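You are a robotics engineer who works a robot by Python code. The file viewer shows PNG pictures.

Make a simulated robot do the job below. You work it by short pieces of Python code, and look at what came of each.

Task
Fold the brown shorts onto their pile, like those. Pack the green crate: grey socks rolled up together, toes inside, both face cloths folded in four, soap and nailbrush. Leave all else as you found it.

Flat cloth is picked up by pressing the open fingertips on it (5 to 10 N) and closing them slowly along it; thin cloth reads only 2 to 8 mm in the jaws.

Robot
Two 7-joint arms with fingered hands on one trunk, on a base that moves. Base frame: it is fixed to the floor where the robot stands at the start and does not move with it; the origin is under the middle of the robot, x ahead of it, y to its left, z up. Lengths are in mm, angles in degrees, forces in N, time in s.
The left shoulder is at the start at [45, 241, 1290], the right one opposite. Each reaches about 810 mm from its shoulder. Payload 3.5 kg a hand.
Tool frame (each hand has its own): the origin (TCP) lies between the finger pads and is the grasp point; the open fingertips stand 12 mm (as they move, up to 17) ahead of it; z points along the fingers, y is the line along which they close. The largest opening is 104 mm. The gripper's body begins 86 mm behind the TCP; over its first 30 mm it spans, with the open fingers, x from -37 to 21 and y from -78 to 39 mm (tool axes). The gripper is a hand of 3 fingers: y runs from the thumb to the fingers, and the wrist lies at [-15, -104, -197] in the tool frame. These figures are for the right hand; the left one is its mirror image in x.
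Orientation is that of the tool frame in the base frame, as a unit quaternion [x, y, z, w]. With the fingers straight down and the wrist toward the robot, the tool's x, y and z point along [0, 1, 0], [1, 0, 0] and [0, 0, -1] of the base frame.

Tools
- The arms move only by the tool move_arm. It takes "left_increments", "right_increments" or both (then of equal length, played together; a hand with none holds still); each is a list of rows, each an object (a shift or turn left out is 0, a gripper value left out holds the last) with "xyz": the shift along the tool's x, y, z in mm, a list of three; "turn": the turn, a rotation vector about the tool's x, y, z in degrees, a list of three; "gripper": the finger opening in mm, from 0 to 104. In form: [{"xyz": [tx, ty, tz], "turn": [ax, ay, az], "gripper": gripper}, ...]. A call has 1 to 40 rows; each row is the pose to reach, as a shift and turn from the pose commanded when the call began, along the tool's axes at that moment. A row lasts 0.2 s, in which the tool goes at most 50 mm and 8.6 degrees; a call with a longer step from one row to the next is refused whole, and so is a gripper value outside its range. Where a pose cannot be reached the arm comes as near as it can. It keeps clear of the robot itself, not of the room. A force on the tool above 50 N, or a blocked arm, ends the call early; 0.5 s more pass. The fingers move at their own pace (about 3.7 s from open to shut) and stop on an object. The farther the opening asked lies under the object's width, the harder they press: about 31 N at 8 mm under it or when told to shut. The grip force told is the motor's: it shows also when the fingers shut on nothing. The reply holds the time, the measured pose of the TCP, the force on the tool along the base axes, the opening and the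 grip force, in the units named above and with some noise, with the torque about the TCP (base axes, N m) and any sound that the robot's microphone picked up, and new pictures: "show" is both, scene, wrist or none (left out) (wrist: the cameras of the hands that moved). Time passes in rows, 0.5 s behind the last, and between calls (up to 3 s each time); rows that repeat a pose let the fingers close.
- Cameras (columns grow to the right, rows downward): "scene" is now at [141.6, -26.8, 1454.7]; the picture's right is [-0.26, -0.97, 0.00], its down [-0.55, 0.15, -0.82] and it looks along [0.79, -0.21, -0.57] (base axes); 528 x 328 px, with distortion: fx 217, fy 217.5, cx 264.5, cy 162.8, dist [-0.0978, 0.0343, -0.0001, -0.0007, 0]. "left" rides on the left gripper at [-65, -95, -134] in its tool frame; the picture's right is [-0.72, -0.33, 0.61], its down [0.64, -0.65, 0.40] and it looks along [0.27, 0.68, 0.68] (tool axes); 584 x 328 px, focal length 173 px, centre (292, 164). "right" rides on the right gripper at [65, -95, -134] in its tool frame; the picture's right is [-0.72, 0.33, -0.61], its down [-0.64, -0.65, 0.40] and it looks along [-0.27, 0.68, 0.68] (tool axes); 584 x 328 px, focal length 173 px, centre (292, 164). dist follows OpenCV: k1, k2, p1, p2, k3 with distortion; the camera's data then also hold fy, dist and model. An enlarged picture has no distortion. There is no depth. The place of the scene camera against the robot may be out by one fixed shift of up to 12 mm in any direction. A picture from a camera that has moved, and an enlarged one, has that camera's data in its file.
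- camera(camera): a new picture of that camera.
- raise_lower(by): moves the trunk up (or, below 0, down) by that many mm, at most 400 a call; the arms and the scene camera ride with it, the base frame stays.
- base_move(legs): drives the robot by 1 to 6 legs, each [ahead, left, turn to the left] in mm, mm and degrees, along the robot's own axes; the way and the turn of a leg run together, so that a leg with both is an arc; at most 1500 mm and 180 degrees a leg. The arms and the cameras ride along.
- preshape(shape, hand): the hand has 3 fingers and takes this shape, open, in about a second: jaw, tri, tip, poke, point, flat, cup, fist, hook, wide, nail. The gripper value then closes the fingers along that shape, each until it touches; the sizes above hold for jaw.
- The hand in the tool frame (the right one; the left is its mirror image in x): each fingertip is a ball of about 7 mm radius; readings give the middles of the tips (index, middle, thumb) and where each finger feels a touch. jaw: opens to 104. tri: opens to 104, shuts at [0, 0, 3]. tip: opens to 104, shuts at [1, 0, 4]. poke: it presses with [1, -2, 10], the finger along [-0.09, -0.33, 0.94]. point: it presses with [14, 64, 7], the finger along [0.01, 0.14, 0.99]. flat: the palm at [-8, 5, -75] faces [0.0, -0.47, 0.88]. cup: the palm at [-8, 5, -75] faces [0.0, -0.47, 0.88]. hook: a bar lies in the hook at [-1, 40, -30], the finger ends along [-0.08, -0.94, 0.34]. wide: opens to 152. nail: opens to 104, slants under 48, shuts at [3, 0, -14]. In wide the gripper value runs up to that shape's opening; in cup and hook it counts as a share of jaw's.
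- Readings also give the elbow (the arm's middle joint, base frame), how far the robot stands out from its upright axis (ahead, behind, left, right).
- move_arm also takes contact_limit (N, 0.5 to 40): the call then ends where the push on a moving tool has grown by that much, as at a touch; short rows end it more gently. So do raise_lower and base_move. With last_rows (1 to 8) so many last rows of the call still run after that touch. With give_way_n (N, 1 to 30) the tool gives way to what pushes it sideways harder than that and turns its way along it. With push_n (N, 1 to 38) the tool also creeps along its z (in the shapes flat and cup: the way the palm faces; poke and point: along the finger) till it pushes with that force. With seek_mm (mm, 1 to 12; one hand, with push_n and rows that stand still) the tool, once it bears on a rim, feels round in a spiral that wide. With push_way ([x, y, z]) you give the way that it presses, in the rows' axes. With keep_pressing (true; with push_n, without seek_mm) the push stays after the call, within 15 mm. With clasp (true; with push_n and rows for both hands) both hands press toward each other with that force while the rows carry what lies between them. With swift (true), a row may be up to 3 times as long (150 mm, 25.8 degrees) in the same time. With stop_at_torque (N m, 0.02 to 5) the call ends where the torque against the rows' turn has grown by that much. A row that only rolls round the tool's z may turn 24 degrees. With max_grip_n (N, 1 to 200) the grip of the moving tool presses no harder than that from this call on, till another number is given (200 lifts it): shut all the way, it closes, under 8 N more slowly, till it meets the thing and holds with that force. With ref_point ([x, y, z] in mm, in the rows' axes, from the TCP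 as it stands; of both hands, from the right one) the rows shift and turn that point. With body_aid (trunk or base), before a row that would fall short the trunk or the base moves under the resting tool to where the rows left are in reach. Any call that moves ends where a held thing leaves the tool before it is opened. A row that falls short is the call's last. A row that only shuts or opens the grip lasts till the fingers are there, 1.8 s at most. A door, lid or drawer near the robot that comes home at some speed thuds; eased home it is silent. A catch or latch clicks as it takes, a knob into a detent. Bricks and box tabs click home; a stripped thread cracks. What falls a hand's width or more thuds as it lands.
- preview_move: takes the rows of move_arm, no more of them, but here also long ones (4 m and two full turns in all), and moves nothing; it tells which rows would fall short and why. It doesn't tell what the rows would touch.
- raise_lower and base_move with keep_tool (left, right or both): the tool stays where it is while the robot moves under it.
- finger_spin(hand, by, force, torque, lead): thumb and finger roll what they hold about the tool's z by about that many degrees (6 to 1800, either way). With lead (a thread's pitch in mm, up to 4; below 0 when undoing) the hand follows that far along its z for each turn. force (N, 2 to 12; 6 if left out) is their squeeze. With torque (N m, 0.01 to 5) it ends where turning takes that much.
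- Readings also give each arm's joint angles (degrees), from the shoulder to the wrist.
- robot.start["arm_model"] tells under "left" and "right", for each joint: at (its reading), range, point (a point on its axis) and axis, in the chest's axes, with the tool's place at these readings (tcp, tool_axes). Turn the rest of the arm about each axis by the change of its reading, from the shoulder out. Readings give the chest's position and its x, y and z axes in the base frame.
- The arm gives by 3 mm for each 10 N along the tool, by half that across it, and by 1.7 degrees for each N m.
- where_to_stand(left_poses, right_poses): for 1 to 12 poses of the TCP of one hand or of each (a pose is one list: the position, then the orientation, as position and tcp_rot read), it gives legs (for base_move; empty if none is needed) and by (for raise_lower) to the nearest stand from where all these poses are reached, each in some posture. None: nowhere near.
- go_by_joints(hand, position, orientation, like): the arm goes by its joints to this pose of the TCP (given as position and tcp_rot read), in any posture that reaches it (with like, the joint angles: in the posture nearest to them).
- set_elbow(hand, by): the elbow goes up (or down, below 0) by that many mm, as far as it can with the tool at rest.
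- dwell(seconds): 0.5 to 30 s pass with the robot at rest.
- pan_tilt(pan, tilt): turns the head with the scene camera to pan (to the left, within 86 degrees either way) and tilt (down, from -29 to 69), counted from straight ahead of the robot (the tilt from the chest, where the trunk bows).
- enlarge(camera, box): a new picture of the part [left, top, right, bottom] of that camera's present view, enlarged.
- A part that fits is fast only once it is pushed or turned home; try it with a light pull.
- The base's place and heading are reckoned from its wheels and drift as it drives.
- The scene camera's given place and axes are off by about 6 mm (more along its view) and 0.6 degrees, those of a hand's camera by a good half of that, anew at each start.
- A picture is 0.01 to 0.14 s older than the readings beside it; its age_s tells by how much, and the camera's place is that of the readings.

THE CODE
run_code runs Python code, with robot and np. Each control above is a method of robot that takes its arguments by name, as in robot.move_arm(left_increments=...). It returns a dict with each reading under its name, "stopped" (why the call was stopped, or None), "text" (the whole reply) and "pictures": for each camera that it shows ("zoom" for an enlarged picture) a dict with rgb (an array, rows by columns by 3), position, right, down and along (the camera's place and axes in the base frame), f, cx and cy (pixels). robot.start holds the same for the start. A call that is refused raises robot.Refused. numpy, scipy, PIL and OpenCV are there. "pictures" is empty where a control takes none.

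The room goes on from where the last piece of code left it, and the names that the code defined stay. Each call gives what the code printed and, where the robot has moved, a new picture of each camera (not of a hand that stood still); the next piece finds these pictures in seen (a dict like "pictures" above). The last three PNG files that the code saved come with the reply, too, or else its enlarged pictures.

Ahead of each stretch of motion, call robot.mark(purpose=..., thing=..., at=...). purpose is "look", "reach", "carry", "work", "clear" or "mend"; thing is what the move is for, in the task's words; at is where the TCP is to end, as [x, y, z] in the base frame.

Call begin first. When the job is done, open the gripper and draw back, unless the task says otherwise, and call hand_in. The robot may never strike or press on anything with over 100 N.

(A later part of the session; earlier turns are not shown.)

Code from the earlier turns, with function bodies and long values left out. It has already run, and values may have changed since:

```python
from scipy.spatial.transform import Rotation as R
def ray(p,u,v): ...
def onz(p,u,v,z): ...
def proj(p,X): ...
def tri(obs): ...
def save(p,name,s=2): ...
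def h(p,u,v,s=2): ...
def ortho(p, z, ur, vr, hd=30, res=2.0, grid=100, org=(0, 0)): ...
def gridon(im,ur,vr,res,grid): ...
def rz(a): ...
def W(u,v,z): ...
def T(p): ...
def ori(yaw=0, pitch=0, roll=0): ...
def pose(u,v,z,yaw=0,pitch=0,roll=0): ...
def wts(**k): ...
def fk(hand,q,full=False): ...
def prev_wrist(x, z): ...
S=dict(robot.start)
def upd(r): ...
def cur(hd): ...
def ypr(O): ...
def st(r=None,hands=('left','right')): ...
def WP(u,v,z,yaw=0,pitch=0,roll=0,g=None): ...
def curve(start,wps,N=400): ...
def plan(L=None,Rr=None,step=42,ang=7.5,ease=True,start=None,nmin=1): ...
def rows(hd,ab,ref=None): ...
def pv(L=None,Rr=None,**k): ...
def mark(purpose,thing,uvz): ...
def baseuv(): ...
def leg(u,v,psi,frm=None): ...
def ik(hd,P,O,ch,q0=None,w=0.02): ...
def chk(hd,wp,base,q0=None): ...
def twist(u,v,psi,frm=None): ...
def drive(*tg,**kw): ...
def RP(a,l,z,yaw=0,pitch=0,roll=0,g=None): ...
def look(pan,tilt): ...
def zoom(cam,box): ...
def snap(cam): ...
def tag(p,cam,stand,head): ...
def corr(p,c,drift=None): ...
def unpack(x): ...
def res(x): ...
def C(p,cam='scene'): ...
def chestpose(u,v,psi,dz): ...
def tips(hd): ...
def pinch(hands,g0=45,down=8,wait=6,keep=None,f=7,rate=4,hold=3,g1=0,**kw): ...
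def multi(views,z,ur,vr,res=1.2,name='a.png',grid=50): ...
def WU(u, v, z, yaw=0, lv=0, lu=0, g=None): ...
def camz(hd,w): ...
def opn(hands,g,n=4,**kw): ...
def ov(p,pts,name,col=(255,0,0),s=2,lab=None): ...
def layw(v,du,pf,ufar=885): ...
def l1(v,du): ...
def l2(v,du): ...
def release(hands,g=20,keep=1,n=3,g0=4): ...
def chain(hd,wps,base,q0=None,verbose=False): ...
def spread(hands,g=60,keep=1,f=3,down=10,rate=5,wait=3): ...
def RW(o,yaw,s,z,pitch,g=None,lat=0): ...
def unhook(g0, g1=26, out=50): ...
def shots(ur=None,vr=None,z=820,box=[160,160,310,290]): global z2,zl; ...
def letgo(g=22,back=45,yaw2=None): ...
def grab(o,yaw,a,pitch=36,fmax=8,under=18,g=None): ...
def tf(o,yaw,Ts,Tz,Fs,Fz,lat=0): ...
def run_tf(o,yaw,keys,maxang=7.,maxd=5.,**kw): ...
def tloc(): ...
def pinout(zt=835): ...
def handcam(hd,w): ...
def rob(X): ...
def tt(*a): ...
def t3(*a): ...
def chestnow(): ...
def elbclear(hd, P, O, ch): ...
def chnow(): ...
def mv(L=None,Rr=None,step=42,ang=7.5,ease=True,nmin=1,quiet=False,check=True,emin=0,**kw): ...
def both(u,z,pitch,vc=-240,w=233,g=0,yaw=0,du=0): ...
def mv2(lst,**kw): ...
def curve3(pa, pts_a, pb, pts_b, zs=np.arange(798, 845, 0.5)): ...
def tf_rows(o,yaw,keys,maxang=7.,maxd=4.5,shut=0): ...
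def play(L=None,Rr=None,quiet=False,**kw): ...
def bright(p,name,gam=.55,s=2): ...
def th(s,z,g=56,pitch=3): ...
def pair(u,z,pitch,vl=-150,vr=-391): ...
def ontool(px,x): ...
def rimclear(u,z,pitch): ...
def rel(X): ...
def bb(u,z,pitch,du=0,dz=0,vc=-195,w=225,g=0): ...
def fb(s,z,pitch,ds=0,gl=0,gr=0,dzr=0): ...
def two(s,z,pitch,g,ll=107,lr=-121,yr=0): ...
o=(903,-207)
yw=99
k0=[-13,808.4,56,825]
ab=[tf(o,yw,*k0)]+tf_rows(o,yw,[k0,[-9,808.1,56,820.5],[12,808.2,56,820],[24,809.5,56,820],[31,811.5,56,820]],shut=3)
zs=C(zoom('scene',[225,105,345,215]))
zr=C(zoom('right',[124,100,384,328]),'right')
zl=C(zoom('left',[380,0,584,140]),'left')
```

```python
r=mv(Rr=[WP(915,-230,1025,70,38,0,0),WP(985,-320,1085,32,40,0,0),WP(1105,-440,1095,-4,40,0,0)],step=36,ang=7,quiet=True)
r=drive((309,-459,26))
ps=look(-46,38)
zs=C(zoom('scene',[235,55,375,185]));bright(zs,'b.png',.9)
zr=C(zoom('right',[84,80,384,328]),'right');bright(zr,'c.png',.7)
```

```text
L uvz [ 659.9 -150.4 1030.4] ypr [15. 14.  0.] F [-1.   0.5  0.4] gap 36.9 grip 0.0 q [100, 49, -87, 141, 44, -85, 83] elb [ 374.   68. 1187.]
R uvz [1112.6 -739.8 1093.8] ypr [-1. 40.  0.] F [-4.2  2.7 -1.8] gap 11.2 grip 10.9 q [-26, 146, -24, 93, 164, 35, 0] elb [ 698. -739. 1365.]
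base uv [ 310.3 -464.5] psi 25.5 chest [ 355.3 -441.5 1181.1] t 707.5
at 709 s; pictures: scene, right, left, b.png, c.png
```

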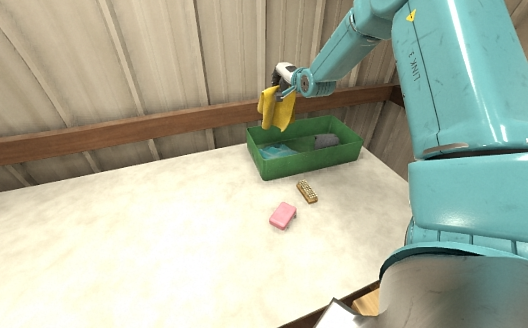

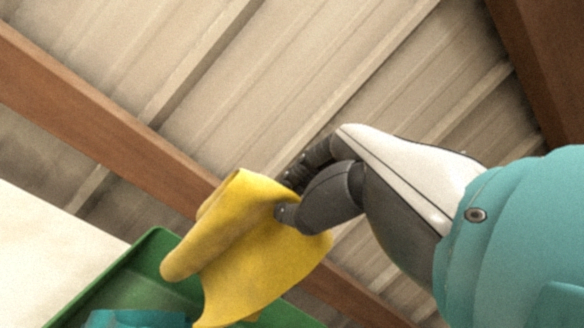

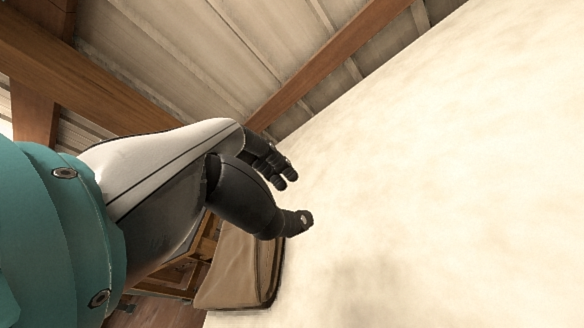

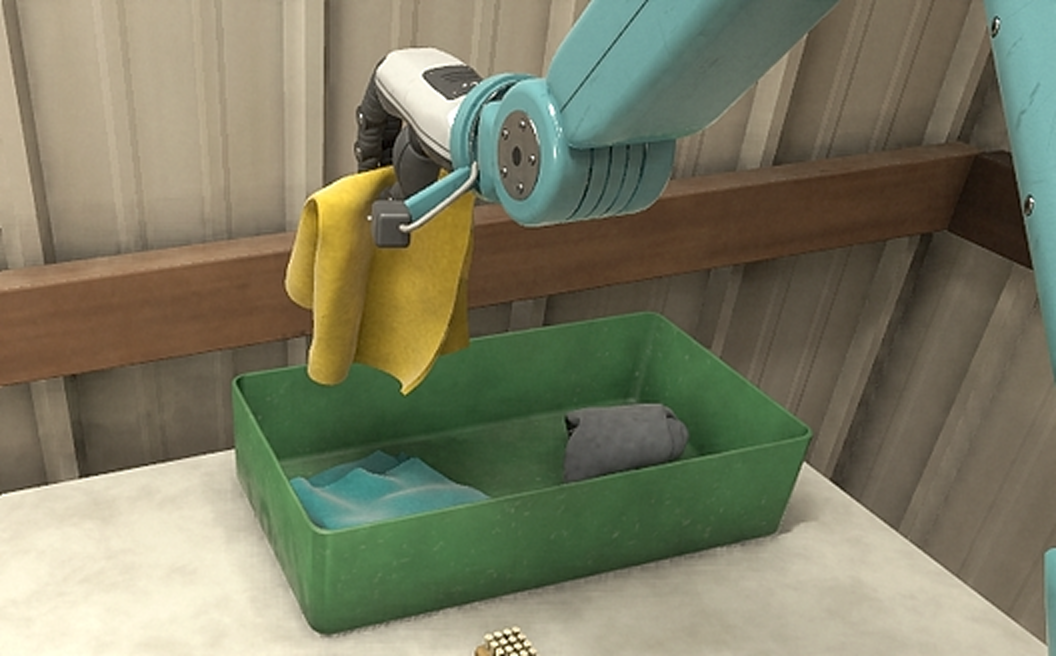

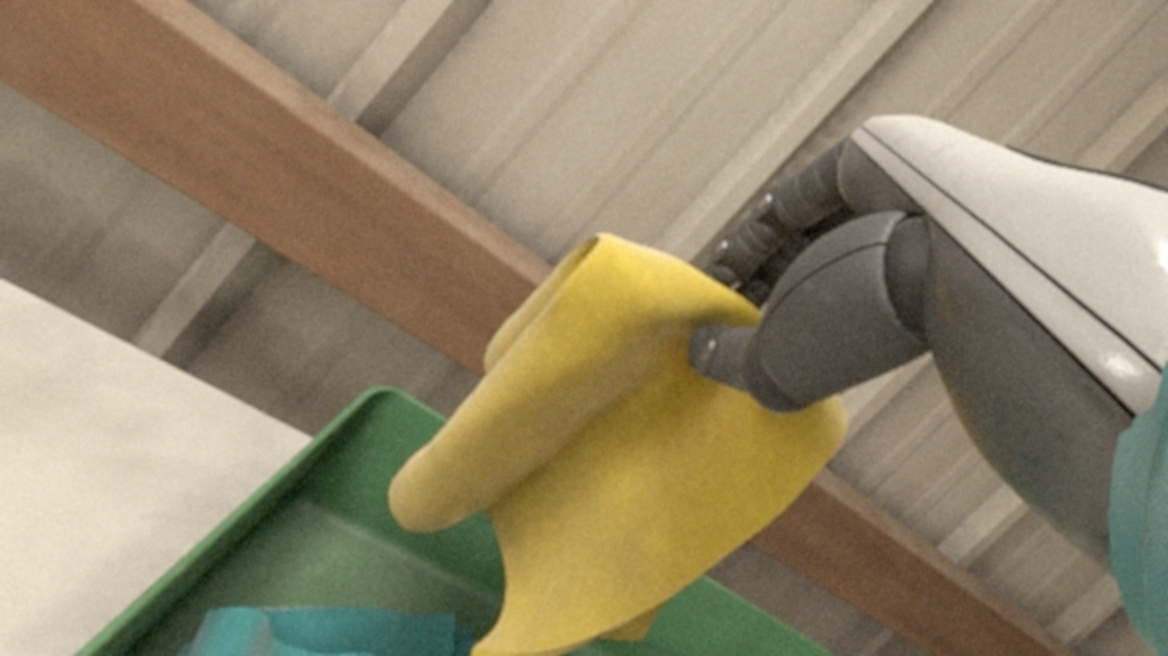

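```python
for nm,px in [('FL',(233,380)),('NL',(318,535)),('NR',(813,433)),('FR',(655,311))]: print(nm,T(onz(*h(zs,*px),898)))
zr2=C(zoom('right',[140,220,300,328]),'right');bright(zr2,'c.png',.7)
zs2=C(zoom('scene',[250,100,310,140]));bright(zs2,'b.png',.8)
p0,O0=cur('right');P0=T(p0);ya=np.radians(-1)
print('bottom left',rel(t3(h(zs,328,385),h(zr,412,530))))
print('dog',rel(t3(h(zs,406,393),h(zr,472,656))))
print('second right',rel(t3(h(zs,469,346),h(zr,645,638))))
print('fold left',rel(t3(h(zs,311,197),h(zr,598,236))))
print(robot.start['arm_model']['right'])
```

```text
FL [1220.1 -663.7  898. ]
NL [ 994.7 -656.7  898. ]
NR [  983.6 -1068.1   898. ]
FR [ 1209.7 -1076.8   898. ]
bottom left (array([  16.,   26., -162.]), [0.8, 0.8])
dog (array([ -18.,  -21., -160.]), [4.4, 4.4])
second right (array([   4.,  -87., -142.]), [0.8, 0.8])
fold left (array([-29.,  55.,   4.]), [0.2, 0.2])
{'at': [21.86, 30.44, 1.61, 121.01, 29.62, -98.75, 14.04], 'range': [[-66.0, 170.0], [-23.0, 147.0], [-147.0, 147.0], [2.0, 144.0], [-164.0, 164.0], [-115.0, 115.0], [-172.0, 172.0]], 'point': [[20.0, -173.5, 0.0], [20.0, -240.5, 0.0], [49.0, -286.4, -72.4], [143.3, -394.0, -230.3], [220.6, -385.5, -178.1], [338.9, -340.0, -37.6], [374.9, -340.0, -79.1]], 'axis': [[0.0, -1.0, 0.0], [-0.9281, 0.0, -0.3723], [0.321, -0.5066, -0.8002], [-0.2147, -0.8618, 0.4595], [0.6253, 0.2402, 0.7425], [0.1842, -0.97, 0.1586], [0.6544, 0.0006, -0.7561]], 'slides': [False, False, False, False, False, False, False], 'tcp': [456.5, -324.8, -227.3], 'tool_axes': [[-0.0007, 1.0, 0.0002], [0.9977, 0.0007, 0.0676], [0.0676, 0.0002, -0.9977]]}
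at 710 s; pictures: c.png, b.png
```

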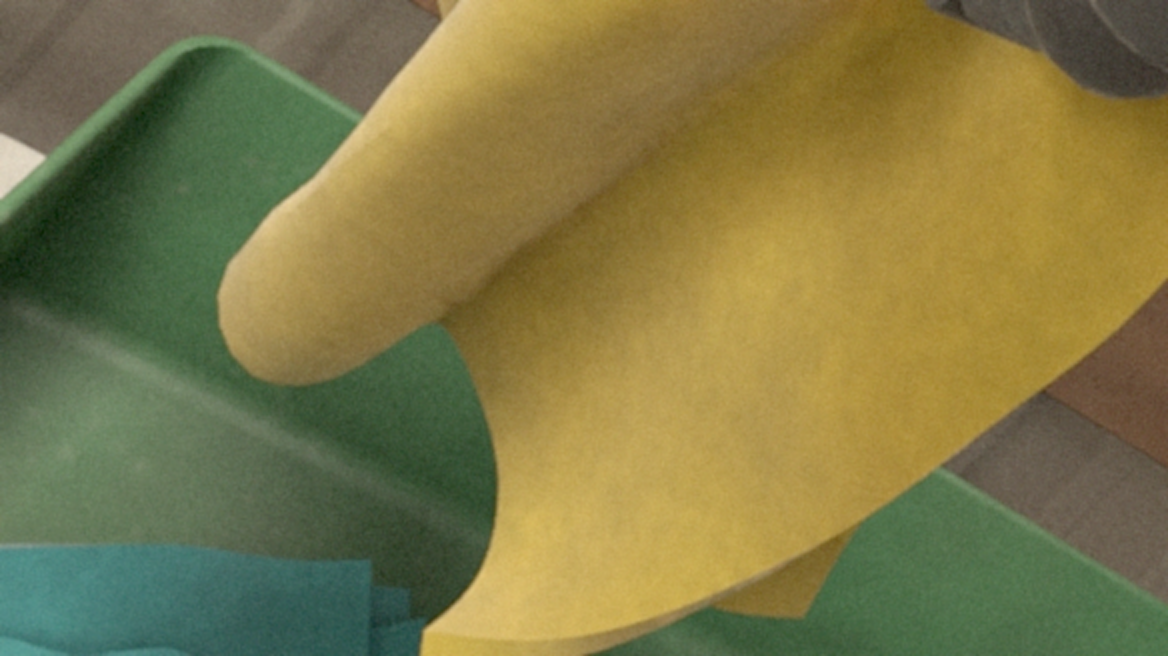

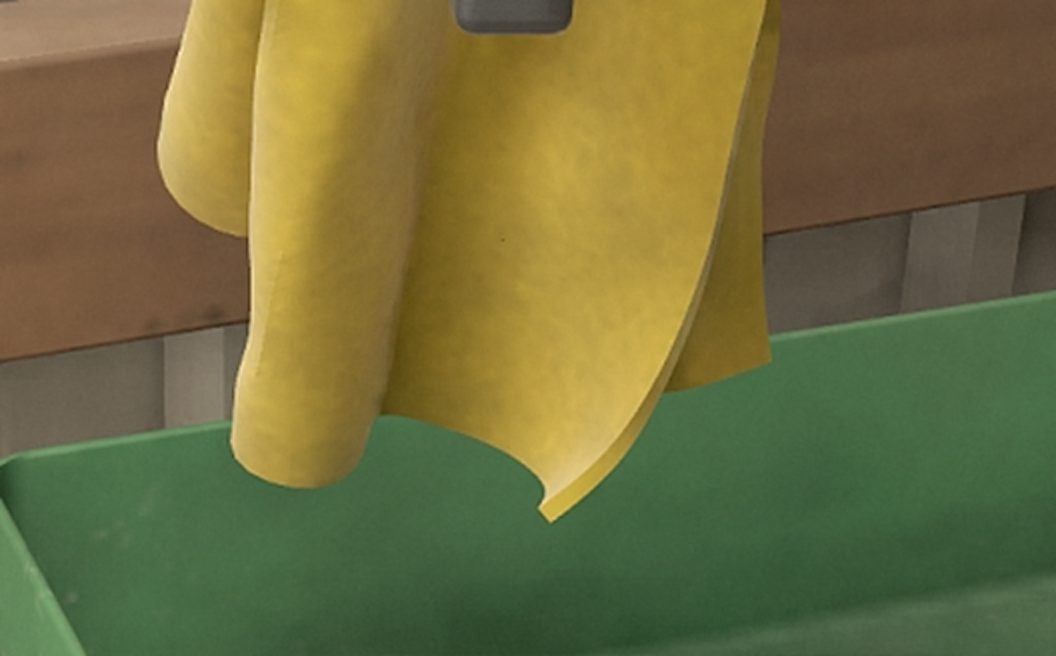

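```python
def uzline(p,px):
    oo,d=ray(*h(p,*px));a=T(oo);b=T(oo+d*1000);return np.array([a[0],a[2]]),np.array([b[0]-a[0],b[2]-a[2]])
def uzx(a,b):
    t=np.linalg.solve(np.c_[a[1],-b[1]],b[0]-a[0]);return (a[0]+t[0]*a[1]).round()
print('beam top',uzx(uzline(zs,(150,256)),uzline(zr,(300,88))),'beam bottom',uzx(uzline(zs,(150,365)),uzline(zr,(200,207))))
print('far rim',uzx(uzline(zs,(560,324)),uzline(zr,(770,615))))
path=[WP(1190,-745,1090,-2,44,0,0),WP(1248,-750,1078,-2,48,0,0),WP(1248,-750,1015,-2,48,0,0),WP(1205,-750,975,-3,44,0,0),WP(1168,-750,940,-3,40,0,0),WP(1150,-750,895,-3,36,0,0),WP(1135,-750,880,-3,33,0,0),WP(1100,-750,876,-3,30,0,0),WP(1090,-750,848,-3,16,0,0)]
r_=pv(Rr=path,step=24,ang=5)
```

```text
beam top [1745.  793.] beam bottom [1301.  881.]
far rim [1225.  893.]
22 rows: right hand would fall short: row 8, 9, 10, 11, 16, 18 (row 8: joint 1 at its end (1 is at the shoulder); short by 19.0 mm and 0.0 degrees; another posture of the arm reaches the last pose; with body_aid the robot looks for a place from which the rows are in reach)
at 710 s; pictures: scene
```

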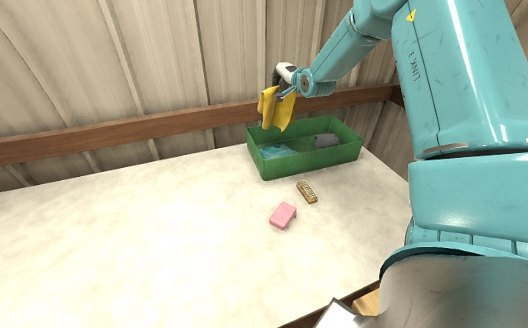

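```python
AM=robot.start['arm_model']['right']
def fk(q):
    M=np.eye(3);t=np.zeros(3);pts=[]
    for a0,qq,pt,ax in zip(AM['at'],q,AM['point'],AM['axis']):
        pt=np.array(pt);ax=np.array(ax);pts.append(M@pt+t)
        Rj=R.from_rotvec(ax/np.linalg.norm(ax)*np.radians(qq-a0)).as_matrix()
        t=M@(pt-Rj@pt)+t;M=M@Rj
    p=M@np.array(AM['tcp'])+t;O=M@np.array(AM['tool_axes']).T
    Cx=np.array(S['chest axes']).T;c=np.array(S['chest position'])
    return Cx@p+c,Cx@O,[Cx@x+c for x in pts]
q0=np.array(S['right_joint angles']);p,O,_=fk(q0);print(T(p),T(cur('right')[0]),type(cur('right')[1]))
from scipy.optimize import least_squares
def asM(O): return O if isinstance(O,np.ndarray) else O.as_matrix()
def ik(P,qs):
    def f(q):
        p,O,_=fk(q);return np.r_[p-P[0],R.from_matrix(asM(P[1]).T@O).as_rotvec()*300,(q-qs)*.02]
    rg=np.array(AM['range']);s=least_squares(f,np.clip(qs,rg[:,0]+1,rg[:,1]-1),bounds=(rg[:,0],rg[:,1]));return s.x,np.abs(s.fun[:6]).max()
def show(q0,q1):
    for t in np.linspace(0,1,9):
        p,O,pts=fk(q0+(q1-q0)*t);Ot=O if isinstance(cur('right')[1],np.ndarray) else R.from_matrix(O)
        print(round(t,2),T(p).round(),ypr(Ot).round(),T(pts[3]).round())
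for tg in [WP(1180,-748,1095,-2,40,0,0)]:
    for qs in ([54,82,-42,94,16,-41,70],[35,105,-35,75,60,-25,40]):
        q1,e=ik(tg,np.array(qs,float));print(q1.round(),e);show(q0,q1)
pl_=C(snap('left'),'left');bright(pl_,'a.png',1.)
```

```text
[1112.7 -739.9 1093.9] [1112.6 -739.8 1093.9] <class 'numpy.ndarray'>
[ 70.  67. -47.  71.  28. -35.  46.] 0.00961203854149062
0.0 [1113. -740. 1094.] [-1. 40.  0.] [ 698. -740. 1365.]
0.12 [1102. -783. 1122.] [ 2. 40.  4.] [ 665. -800. 1362.]
0.25 [1088. -821. 1125.] [ 3. 39.  6.] [ 636. -851. 1340.]
0.38 [1076. -848. 1108.] [ 4. 37.  8.] [ 616. -890. 1301.]
0.5 [1075. -859. 1080.] [ 4. 35.  9.] [ 610. -912. 1254.]
0.62 [1087. -852. 1053.] [ 4. 33.  8.] [ 619. -916. 1205.]
0.75 [1111. -828. 1039.] [ 3. 33.  6.] [ 641. -904. 1164.]
0.88 [1145. -792. 1050.] [ 1. 35.  3.] [ 674. -877. 1138.]
1.0 [1180. -748. 1095.] [-2. 40.  0.] [ 710. -838. 1130.]
[ 64.  65. -36.  71.  28. -37.  41.] 0.006339357829112657
0.0 [1113. -740. 1094.] [-1. 40.  0.] [ 698. -740. 1365.]
0.12 [1104. -774. 1118.] [ 2. 39.  4.] [ 667. -800. 1360.]
0.25 [1091. -806. 1122.] [ 5. 38.  6.] [ 640. -851. 1336.]
0.38 [1082. -829. 1109.] [ 7. 37.  7.] [ 622. -888. 1297.]
0.5 [1082. -840. 1086.] [ 7. 36.  7.] [ 616. -910. 1249.]
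0.62 [1094. -836. 1063.] [ 7. 35.  6.] [ 624. -914. 1200.]
0.75 [1118. -818. 1050.] [ 5. 35.  5.] [ 645. -901. 1157.]
0.88 [1148. -788. 1058.] [ 2. 36.  2.] [ 676. -873. 1127.]
1.0 [1180. -748. 1095.] [-2. 40.  0.] [ 711. -832. 1116.]
at 710 s; pictures: a.png
```

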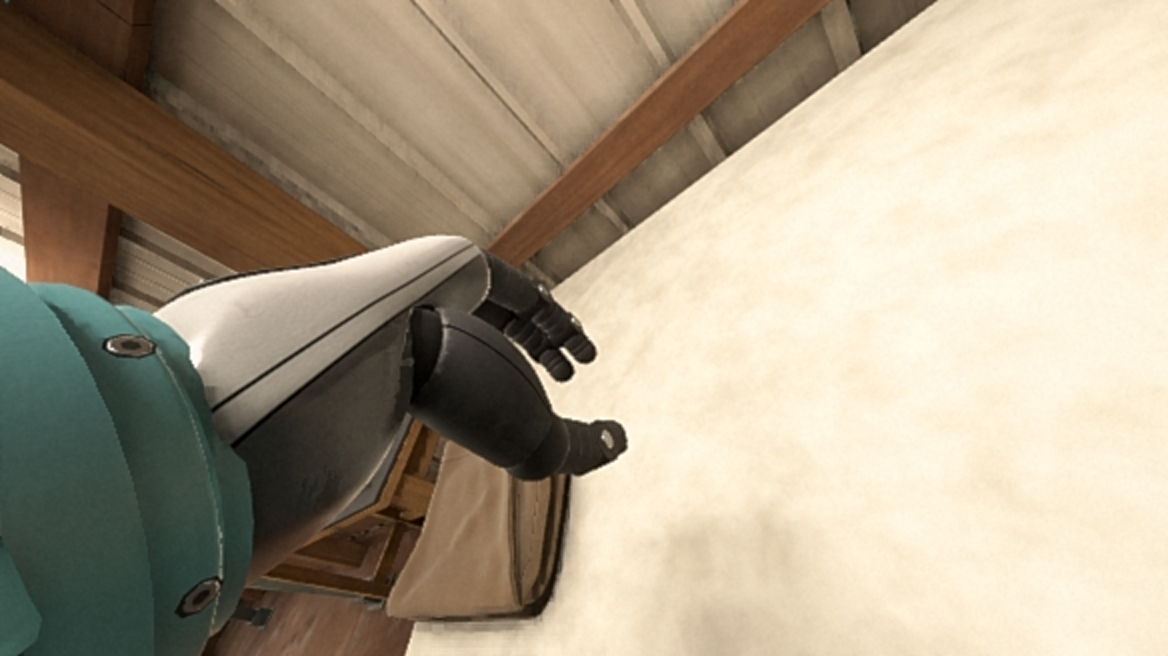

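```python
print('beam top',uzx(uzline(zs,(150,256)),uzline(pl_,(640,92))),'beam bottom',uzx(uzline(zs,(150,365)),uzline(pl_,(700,113))))
for P in path:
    q1,e=ik(P,np.array([64,65,-36,71,28,-37,41.]));print(T(P[0]).round(),q1.round(),round(e,1),T(fk(q1)[2][3]).round())
```

```text
beam top [1259. 1000.] beam bottom [1252.  908.]
[1190. -745. 1090.] [ 61.  63. -34.  69.  20. -32.  45.] 0.0 [ 713. -826. 1104.]
[1248. -750. 1078.] [ 75.  50. -40.  39.  23. -14.  34.] 0.0 [ 752. -762. 1115.]
[1248. -750. 1015.] [ 69.  45. -32.  31.  14.  -6.  34.] 0.0 [ 753. -741. 1090.]
[1205. -750.  975.] [ 51.  50. -21.  54.   3. -19.  49.] 0.0 [ 714. -785. 1046.]
[1168. -750.  940.] [ 39.  54. -20.  66.   2. -25.  56.] 0.0 [ 687. -813. 1033.]
[1150. -750.  895.] [ 35.  53. -20.  66.   2. -25.  57.] 0.0 [ 677. -816. 1022.]
[1135. -750.  880.] [ 33.  56. -22.  69.   5. -27.  59.] 0.0 [ 672. -826. 1027.]
[1100. -750.  876.] [ 26.  62. -23.  80.   6. -33.  66.] 0.0 [ 654. -856. 1043.]
[1090. -750.  848.] [ 42.  66. -42.  74.  32. -36.  53.] 0.0 [ 678. -850. 1072.]
at 710 s; pictures: none, as the robot has not moved
```

```python
tg=WP(1130,-765,1115,-3,44,0,0)
q1,e=ik(tg,np.array([50,80,-38,88,25,-38,55.]));print(q1.round(),e);show(q0,q1)
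mark('carry','yellow face cloth',(1092,-750,848))
r=upd(robot.go_by_joints(hand='right',position=[float(x) for x in tg[0]],orientation=[float(x) for x in R.from_matrix(tg[1]).as_quat()],like=[float(x) for x in q1]));st(r,['right'])
zs=C(zoom('scene',[235,55,375,185]));bright(zs,'b.png',.9)
zr=C(zoom('right',[84,80,384,328]),'right');bright(zr,'c.png',.7)
```

```text
[ 52.  79. -34.  88.  20. -38.  61.] 0.0018445674994226717
0.0 [1113. -740. 1094.] [-1. 40.  0.] [ 698. -740. 1365.]
0.12 [1095. -755. 1102.] [ 4. 37.  4.] [ 671. -791. 1363.]
0.25 [1076. -769. 1098.] [ 8. 33.  7.] [ 646. -836. 1347.]
0.38 [1060. -782. 1085.] [10. 31.  8.] [ 627. -872. 1319.]
0.5 [1053. -790. 1069.] [11. 29.  7.] [ 615. -898. 1283.]
0.62 [1058. -793. 1056.] [10. 29.  6.] [ 614. -913. 1242.]
0.75 [1075. -790. 1055.] [ 8. 31.  3.] [ 623. -915. 1202.]
0.88 [1102. -780. 1072.] [ 3. 36.  1.] [ 641. -905. 1167.]
1.0 [1130. -765. 1115.] [-3. 44. -0.] [ 666. -884. 1141.]
Traceback (most recent call last):
  File "code277", line 4, in <module>
    r=upd(robot.go_by_joints(hand='right',position=[float(x) for x in tg[0]],orientation=[float(x) for x in R.from_matrix(tg[1]).as_quat()],like=[float(x) for x in q1]));st(r,['right'])
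          ~~~~~~~~~~~~~~~~~~^^^^^^^^^^^^^^^^^^^^^^^^^^^^^^^^^^^^^^^^^^^^^^^^^^^^^^^^^^^^^^^^^^^^^^^^^^^^^^^^^^^^^^^^^^^^^^^^^^^^^^^^^^^^^^^^^^^^^^^^^^^^^^^^^^^^^^^^^^^^
Refused: it found no way there; nothing moved
at 710 s; pictures: scene
```

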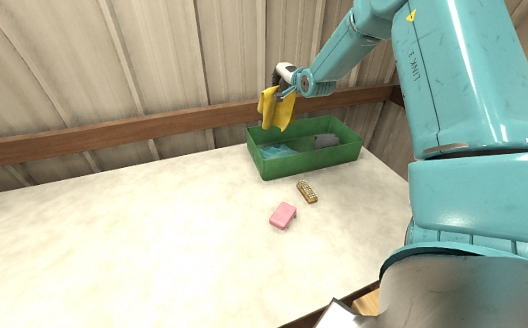

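```python
done=False
for tg in [WP(1120,-765,1150,-3,44,0,0),WP(1090,-765,1150,-3,40,0,0),WP(1112,-740,1094,-1,40,0,0),WP(1100,-790,1180,-3,40,0,0),WP(1060,-760,1180,-3,40,0,0)]:
    q1,e=ik(tg,np.array([50,85,-38,88,30,-38,55.]))
    zmin=min(T(fk(q0+(q1-q0)*t)[0])[2] for t in np.linspace(0,1,21))
    try:
        r=upd(robot.go_by_joints(hand='right',position=[float(x) for x in tg[0]],orientation=[float(x) for x in R.from_matrix(tg[1]).as_quat()],like=[float(x) for x in q1]));st(r,['right']);done=True;break
    except robot.Refused as ex: print(T(tg[0]),q1.round(),zmin,ex)
if done:
    zs=C(zoom('scene',[235,45,375,185]));bright(zs,'b.png',.9)
    zr=C(zoom('right',[84,80,384,328]),'right');bright(zr,'c.png',.7)
```

```text
[1120. -765. 1150.] [ 56.  81. -34.  91.  26. -42.  56.] 1074.5624960878479 it found no way there; nothing moved
[1090. -765. 1150.] [ 55.  87. -34.  97.  32. -46.  57.] 1073.4962501535954 it found no way there; nothing moved
[1112. -740. 1094.] [ 51.  80. -36.  94.  23. -42.  62.] 1031.8374442375934 it found no way there; nothing moved
[1100. -790. 1180.] [ 60.  85. -32.  91.  40. -46.  45.] 1093.8642370303176 it found no way there; nothing moved
[1060. -760. 1180.] [ 56.  92. -32. 104.  36. -50.  58.] 1084.9153641579846 it found no way there; nothing moved
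at 710 s; pictures: scene
```

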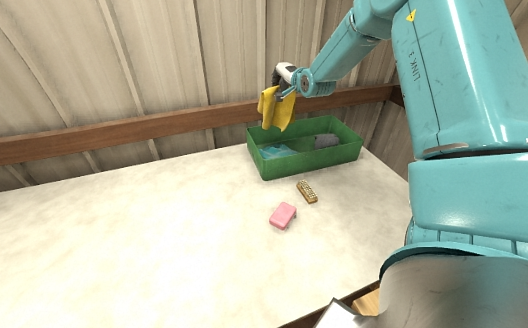

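```python
path=[WP(1150,-765,1050,-3,42,0,0),WP(1188,-775,1000,-3,44,0,0),WP(1186,-775,982,-3,44,0,0),WP(1155,-762,972,-3,44,0,0),WP(1120,-750,955,-3,42,0,0),WP(1103,-747,925,-3,38,0,0),WP(1098,-748,895,-4,33,0,0),WP(1096,-749,872,-5,27,0,0),WP(1092,-750,848,-6,14,0,0)]
r_=pv(Rr=path,step=20,ang=5)
q=q0.copy()
for P in path:
    q,e=ik(P,q);print(T(P[0]).round(),q.round(),round(e,1),T(fk(q)[2][3]).round())
print('pitch down')
q=q0.copy()
for pt in (30,20,10,0,-10):
    q,e=ik(WP(1090,-745,1100,-1,pt,0,0),q);print(pt,q.round(),round(e,1),T(fk(q)[2][3]).round())
r_=pv(Rr=[WP(1090,-745,1100,-1,0,0,0)],step=20,ang=7)
```

```text
20 rows: right hand would fall short: row 15, 16, 17, 18, 19, 20 (row 15: joint 5 at its end (1 is at the shoulder); short by 17.0 mm and 3.0 degrees; another posture of the arm reaches the last pose; with body_aid the robot looks for a place from which the rows are in reach)
[1150. -765. 1050.] [-39. 141. -18.  80. 162.  36.   2.] 0.0 [ 732. -744. 1312.]
[1188. -775. 1000.] [-58. 139. -10.  62. 160.  36.   9.] 0.0 [ 760. -736. 1243.]
[1186. -775.  982.] [-61. 139.  -9.  61. 160.  37.   9.] 0.0 [ 763. -734. 1231.]
[1155. -762.  972.] [-56. 140. -12.  74. 164.  45.   5.] 0.0 [ 759. -733. 1251.]
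[1120. -750.  955.] [-51. 133.  -6.  84. 164.  49.  -9.] 0.0 [ 745. -767. 1258.]
[1103. -747.  925.] [-52. 126.   2.  86. 164.  46. -19.] 0.0 [ 736. -794. 1240.]
[1098. -748.  895.] [-57. 129.   1.  83. 164.  42. -13.] 5.2 [ 745. -782. 1232.]
[1096. -749.  872.] [-62. 147. -18.  79. 164.  38.  16.] 6.0 [ 771. -699. 1235.]
[1092. -750.  848.] [-63. 146. -15.  72. 161.  19.  19.] 0.0 [ 771. -702. 1231.]
pitch down
30 [-19. 147. -25.  94. 164.  19.  -2.] 0.1 [ 676. -748. 1385.]
20 [-20. 147. -23.  85. 164.   1.  -2.] 0.5 [ 679. -746. 1383.]
10 [-23. 146. -19.  74. 164. -17.  -2.] 0.0 [ 691. -742. 1373.]
0 [-30. 145. -13.  59. 164. -36.  -3.] 0.0 [ 711. -736. 1350.]
-10 [-44. 143.  -4.  35. 164. -59.  -5.] 0.0 [ 744. -723. 1303.]
7 rows: every row is in reach
at 710 s; pictures: scene
```

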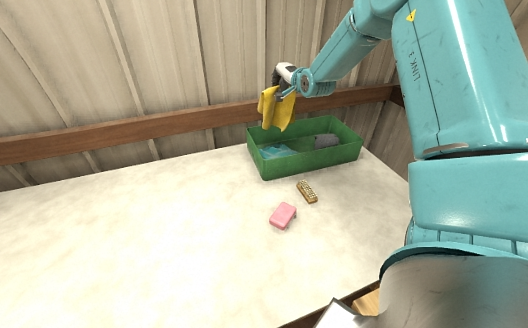

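```python
mark('mend','right arm posture for the yellow face cloth',(1090,-750,1100))
r=mv(Rr=[WP(1090,-750,1100,-1,8,0,0)],step=20,ang=7)
r=upd(robot.set_elbow(hand='right',by=-190));st(r,['right'])
zs=C(zoom('scene',[235,45,375,185]));bright(zs,'b.png',.9)
zr=C(zoom('right',[84,80,384,328]),'right');bright(zr,'c.png',.7)
```

```text
R uvz [1089.6 -749.5 1100.1] ypr [-1.  8.  0.] F [-1.3  0.4 -0.7] gap 8.8 grip 11.4 q [-23, 142, -14, 71, 152, -23, 5] elb [ 692. -757. 1364.]
base uv [ 310.3 -464.9] psi 25.5 chest [ 355.2 -441.6 1181.6] t 711.2
  > right joints allow a turn about the tool's z of: [10.0, -50.0]
R uvz [1089.2 -749.8 1099.9] ypr [-1.  8.  0.] F [-1.3  0.9 -0.3] gap 7.3 grip 11.1 q [-59, 108, 80, 71, 73, -63, 28] elb [ 701. -850. 1217.]
base uv [ 310.3 -464.9] psi 25.5 chest [ 355.9 -441.2 1179.2] t 714.0
  > right hand out of reach, approached as far as the arm can: row 1
at 714 s; pictures: scene, right, b.png, c.png
```

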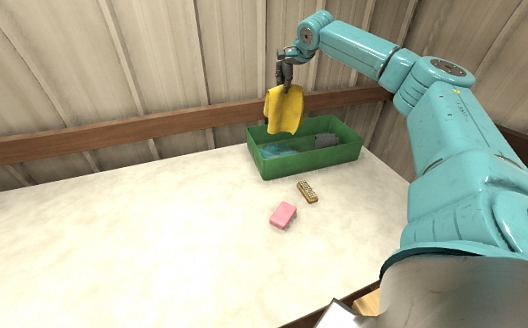

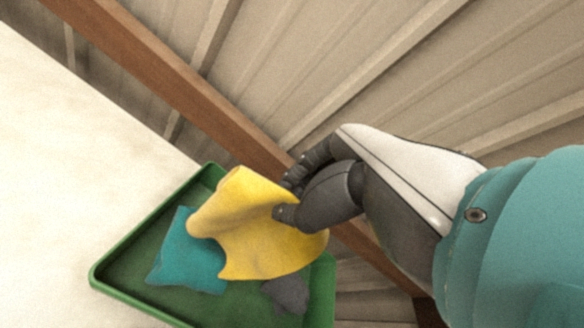

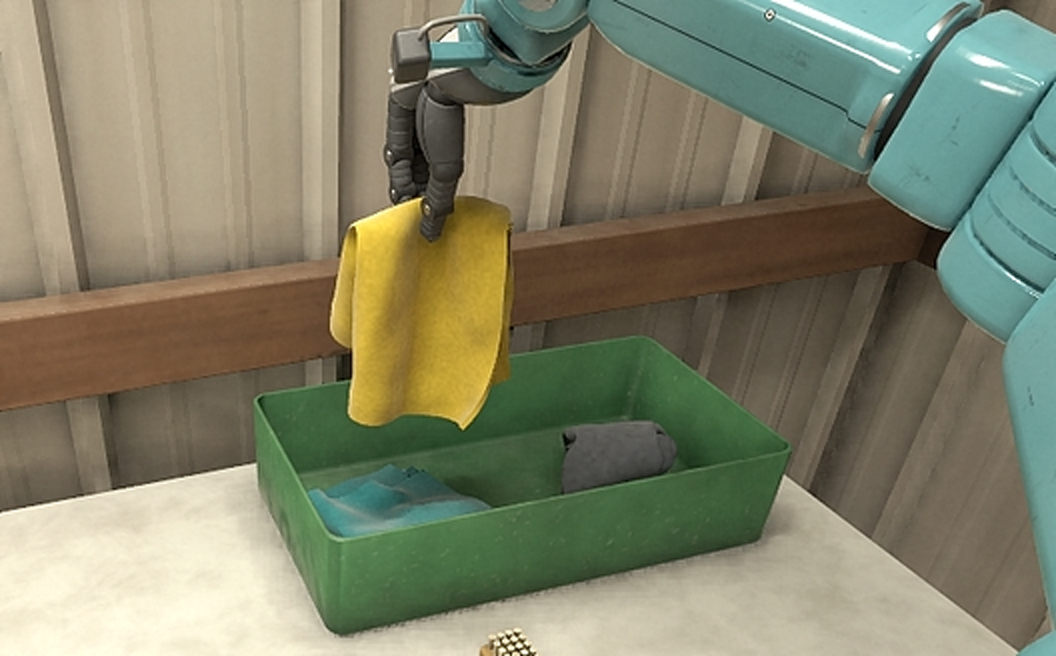

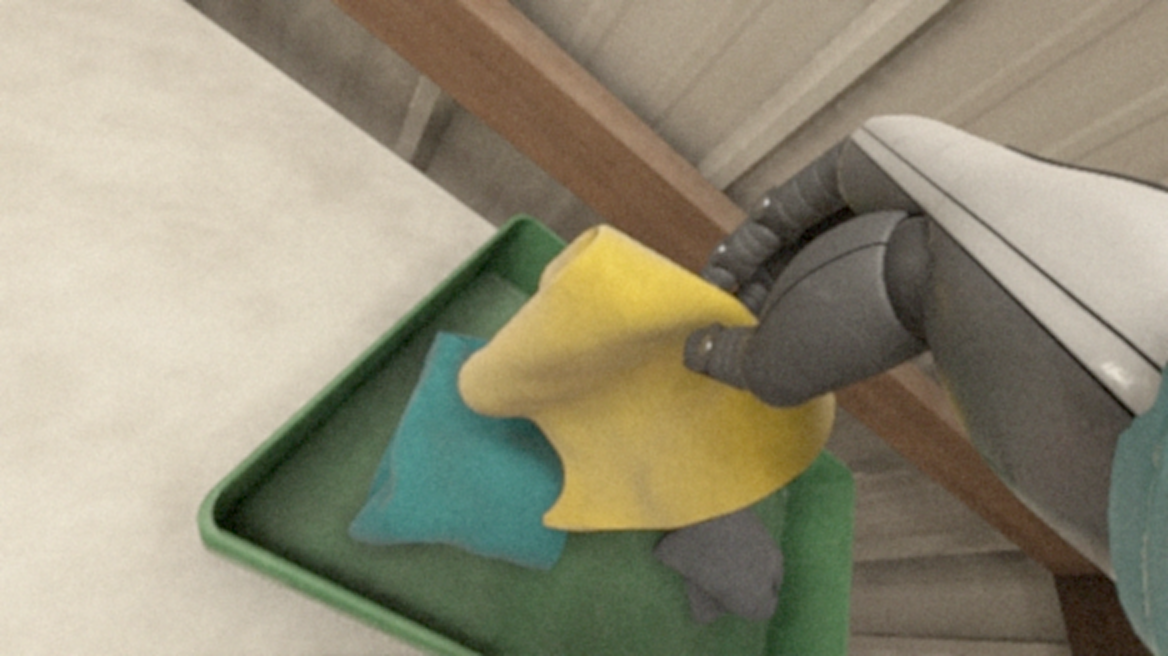

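```python
q0=np.array(S['right_joint angles'])
r_=pv(Rr=path,step=20,ang=5)
q=q0.copy()
for P in path:
    q,e=ik(P,q);print(T(P[0]).round(),q.round(),round(e,1),T(fk(q)[2][3]).round())
tg=WP(1120,-765,1100,-3,30,0,0)
q1,e=ik(tg,np.array([65,80,-45,80,40,-45,45.]));print(q1.round(),e);show(q0,q1)
p0,O0=cur('right');P0=T(p0);ya=np.radians(-1)
print('bottom left',rel(t3(h(zs,365,427),h(zr,478,412))))
print('dog',rel(t3(h(zs,463,430),h(zr,543,522))))
print('fold left',rel(t3(h(zs,353,224),h(zr,602,227))))
```

```text
24 rows: every row is in reach
[1150. -765. 1050.] [-66. 103.  61.  81.   5. -30.  97.] 0.0 [ 686. -870. 1187.]
[1188. -775. 1000.] [-66. 117.  38.  63. -20. -26. 143.] 0.0 [ 728. -819. 1195.]
[1186. -775.  982.] [-66. 120.  31.  62. -24. -29. 153.] 0.0 [ 735. -808. 1196.]
[1155. -762.  972.] [-61. 116.  28.  74. -21. -37. 146.] 0.0 [ 722. -827. 1203.]
[1120. -750.  955.] [-57. 112.  25.  85. -18. -42. 140.] 0.0 [ 709. -844. 1204.]
[1103. -747.  925.] [-58. 112.  24.  87. -16. -42. 140.] 0.0 [ 710. -843. 1201.]
[1098. -748.  895.] [-62. 115.  24.  84. -11. -39. 140.] 0.0 [ 719. -832. 1198.]
[1096. -749.  872.] [-63. 118.  22.  81.  -4. -34. 139.] 0.0 [ 729. -818. 1199.]
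[1092. -750.  848.] [-61. 129.   9.  73.  14. -18. 138.] 0.0 [ 751. -774. 1217.]
[ 68.  77. -44.  84.  42. -49.  42.] 0.000996212056905752
0.0 [1090. -750. 1100.] [-1.  8.  0.] [ 701. -850. 1217.]
0.12 [1086. -809. 1128.] [-6. 13. -3.] [ 679. -870. 1228.]
0.25 [1077. -860. 1139.] [-11.  16.  -4.] [ 659. -887. 1227.]
0.38 [1069. -896. 1133.] [-15.  19.  -4.] [ 643. -901. 1215.]
0.5 [1065. -911. 1116.] [-16.  20.  -2.] [ 634. -908. 1197.]
0.62 [1071. -903. 1096.] [-16.  21.  -1.] [ 635. -909. 1177.]
0.75 [1084. -873. 1083.] [-13.  23.   0.] [ 644. -902. 1160.]
0.88 [1102. -825. 1083.] [-9. 26.  1.] [ 660. -890. 1150.]
1.0 [1120. -765. 1100.] [-3. 30.  0.] [ 680. -874. 1150.]
bottom left (array([ -14.,   34., -161.]), [2.5, 2.5])
dog (array([ -44.,  -32., -160.]), [2.6, 2.6])
fold left (array([-6., 50.,  1.]), [3.9, 3.9])
at 716 s; pictures: scene
```

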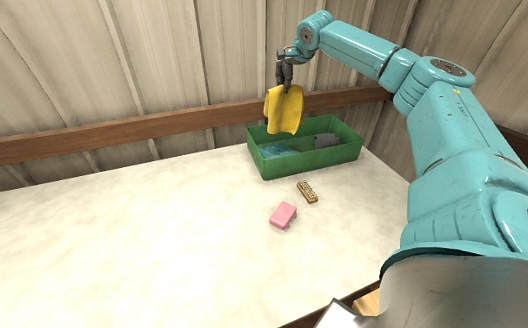

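```python
mark('carry','yellow face cloth',(1092,-750,848))
r=mv(Rr=[WP(1135,-765,1050,-3,32,0,0)]+path[1:6],step=20,ang=6)
zs=C(zoom('scene',[240,95,330,175]));bright(zs,'b.png',.8)
zr=C(zoom('right',[124,120,364,328]),'right');bright(zr,'c.png',.6)
```

```text
R uvz [1103.6 -747.5  924.6] ypr [-3. 38.  0.] F [-4.6  2.4 -1.3] gap 6.8 grip 11.8 q [-60, 113, 24, 86, -16, -43, 141] elb [ 712. -839. 1203.]
base uv [ 310.3 -464.9] psi 25.5 chest [ 355.1 -441.6 1181.9] t 719.4
  > right joints allow a turn about the tool's z of: [130.0, -30.0]
at 719 s; pictures: scene, right, b.png, c.png
```

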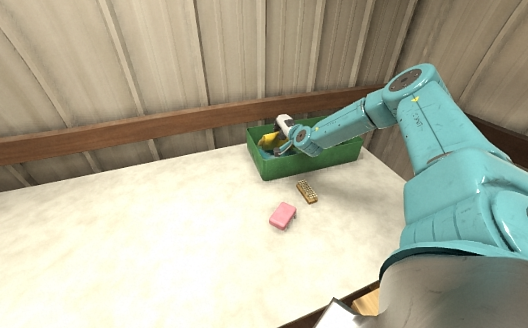

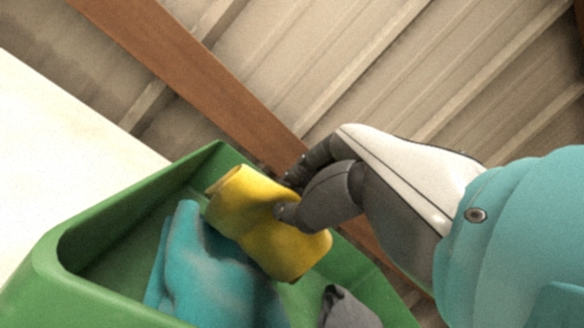

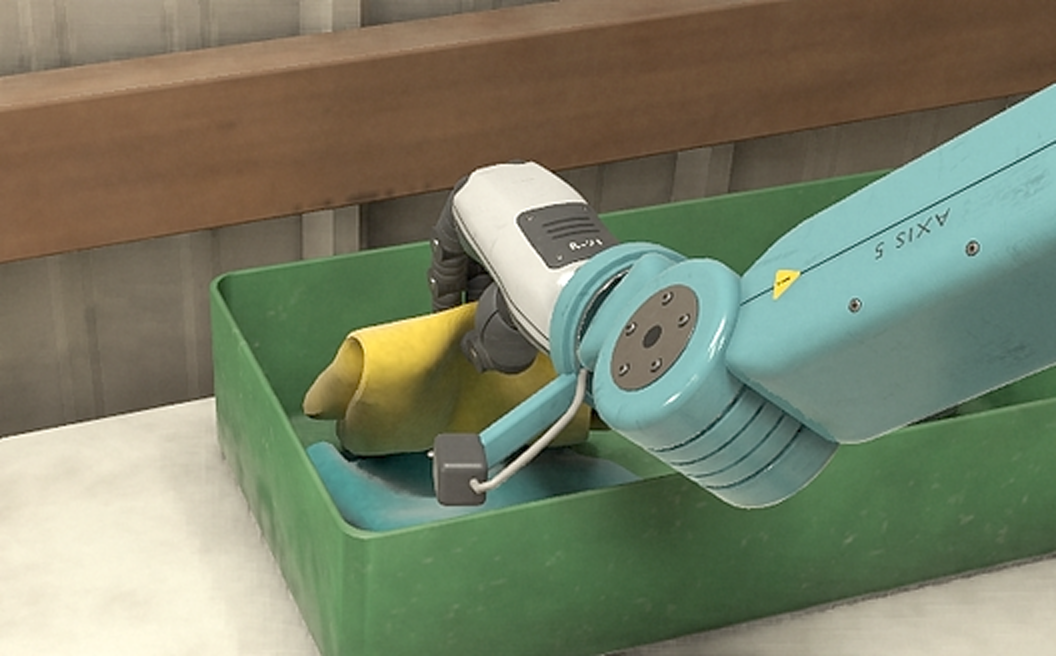

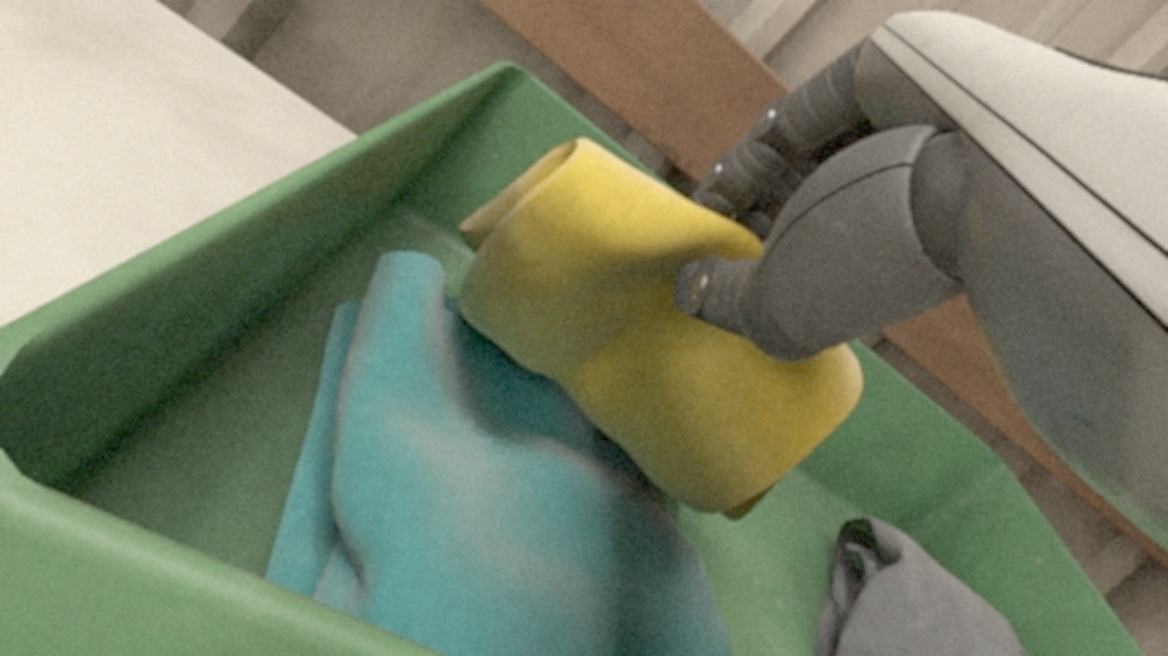

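```python
r=mv(Rr=[WP(1098,-748,897,-3,33,0,0),WP(1094,-750,874,-2,26,0,0)],step=13,ang=5)
zs=C(zoom('scene',[246,115,316,170]));bright(zs,'b.png',.8)
zr=C(zoom('right',[134,120,364,310]),'right');bright(zr,'c.png',.6)
```

```text
R uvz [1094.8 -749.6  875.4] ypr [-2. 26. -0.] F [-3.1  2.7  0. ] gap 6.5 grip 10.3 q [-62, 117, 22, 80, -8, -30, 139] elb [ 724. -823. 1202.]
base uv [ 310.3 -464.9] psi 25.5 chest [ 355.  -441.5 1182. ] t 720.9
  > right joints allow a turn about the tool's z of: [80.0, -20.0]
at 721 s; pictures: scene, right, b.png, c.png
```

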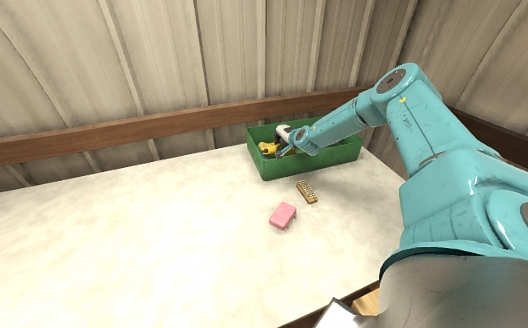

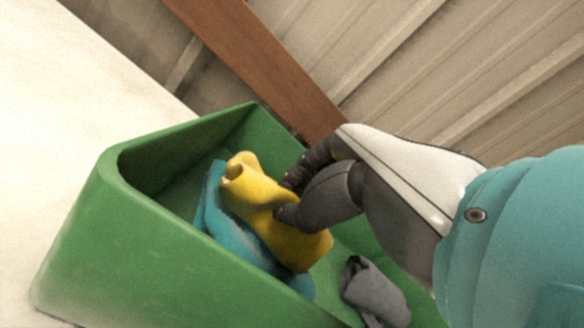

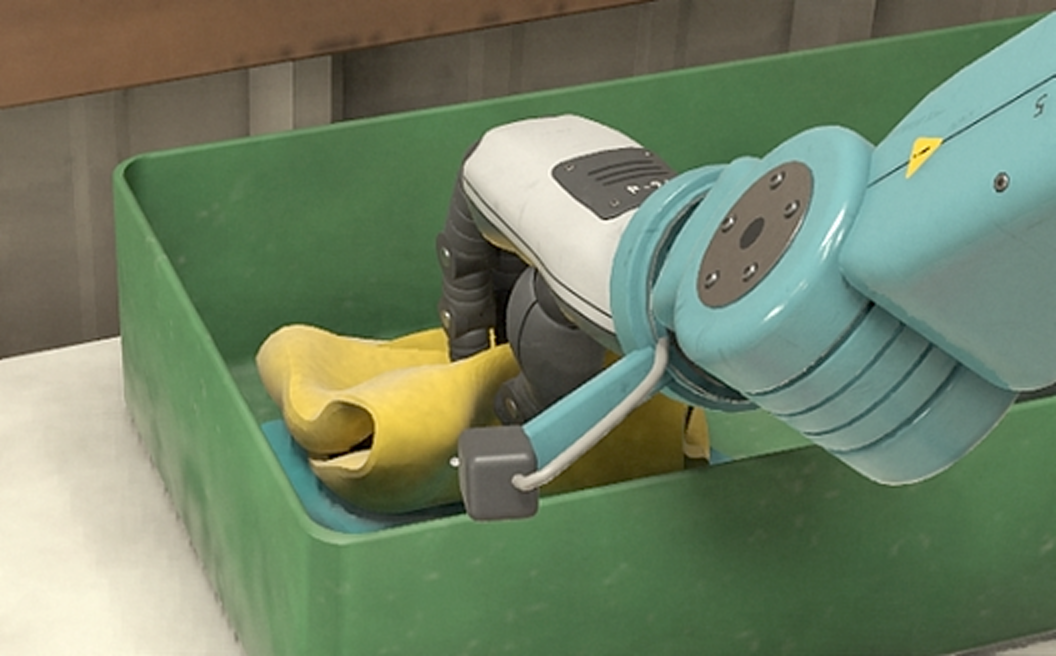

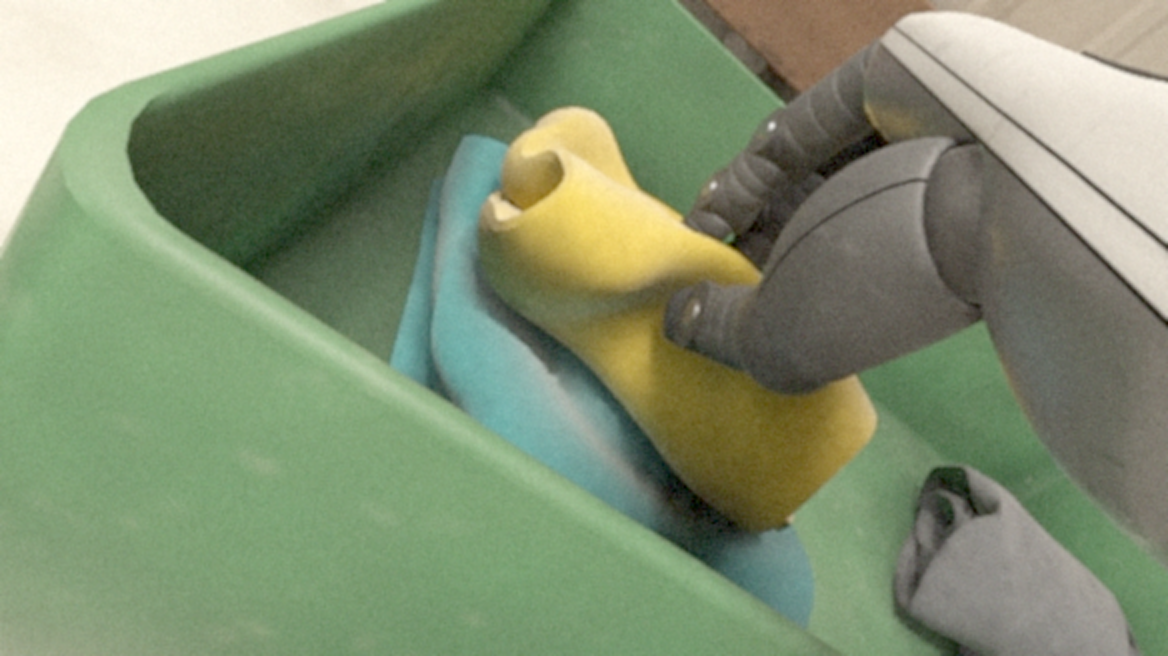

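```python
o=(1072,-751);yw=-2
ab=[WP(1088,-750,870,-2,23,0,0),WP(1080,-750.5,862,-2,18,0,0),WP(1072,-751,854,-2,13,0,0)]
ab+=tf_rows(o,yw,[[-9,848.5,11,853],[-24,850,12,853],[-42,851,13,853]]);ab+=[ab[-1]]
play(Rr=ab);print(tips('right'))
zs2=C(zoom('scene',[246,115,316,170]));bright(zs2,'a.png',.8)
mark('clear','yellow face cloth',(1070,-790,985))
mv(Rr=[WP(1060,-750,885,-2,4,0,41),WP(1068,-762,935,-3,4,0,44),WP(1070,-790,985,-4,4,0,50)],step=28)
zr=C(zoom('right',[134,120,384,328]),'right');bright(zr,'c.png',.7)
zs=C(zoom('scene',[246,120,316,170]));bright(zs,'b.png',.8)
```

```text
R uvz [1057.2 -750.8  855.2] ypr [-2.  2.  0.] F [-0.4 -0.1  1. ] gap 43.2 grip 0.1 q [-54, 136, -6, 74, 25, -2, 136] elb [ 753. -752. 1252.]
base uv [ 310.3 -464.9] psi 25.5 chest [ 354.9 -441.6 1182. ] t 724.1
  > right joints allow a turn about the tool's z of: [10.0, -40.0]
[[1085.4 -745.9  852.6]
 [1085.1 -763.1  851.8]
 [1029.7 -749.6  851.1]]
R uvz [1069.6 -789.9  984.4] ypr [-4.  4.  0.] F [-1.   0.9 -0.1] gap 48.6 grip 0.1 q [-37, 144, -26, 75, 30, 12, 138] elb [ 726. -737. 1329.]
base uv [ 310.3 -464.9] psi 25.5 chest [ 354.9 -441.6 1182. ] t 725.9
  > right joints allow a turn about the tool's z of: [0.0, -60.0]
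at 726 s; pictures: scene, right, a.png, c.png, b.png
```

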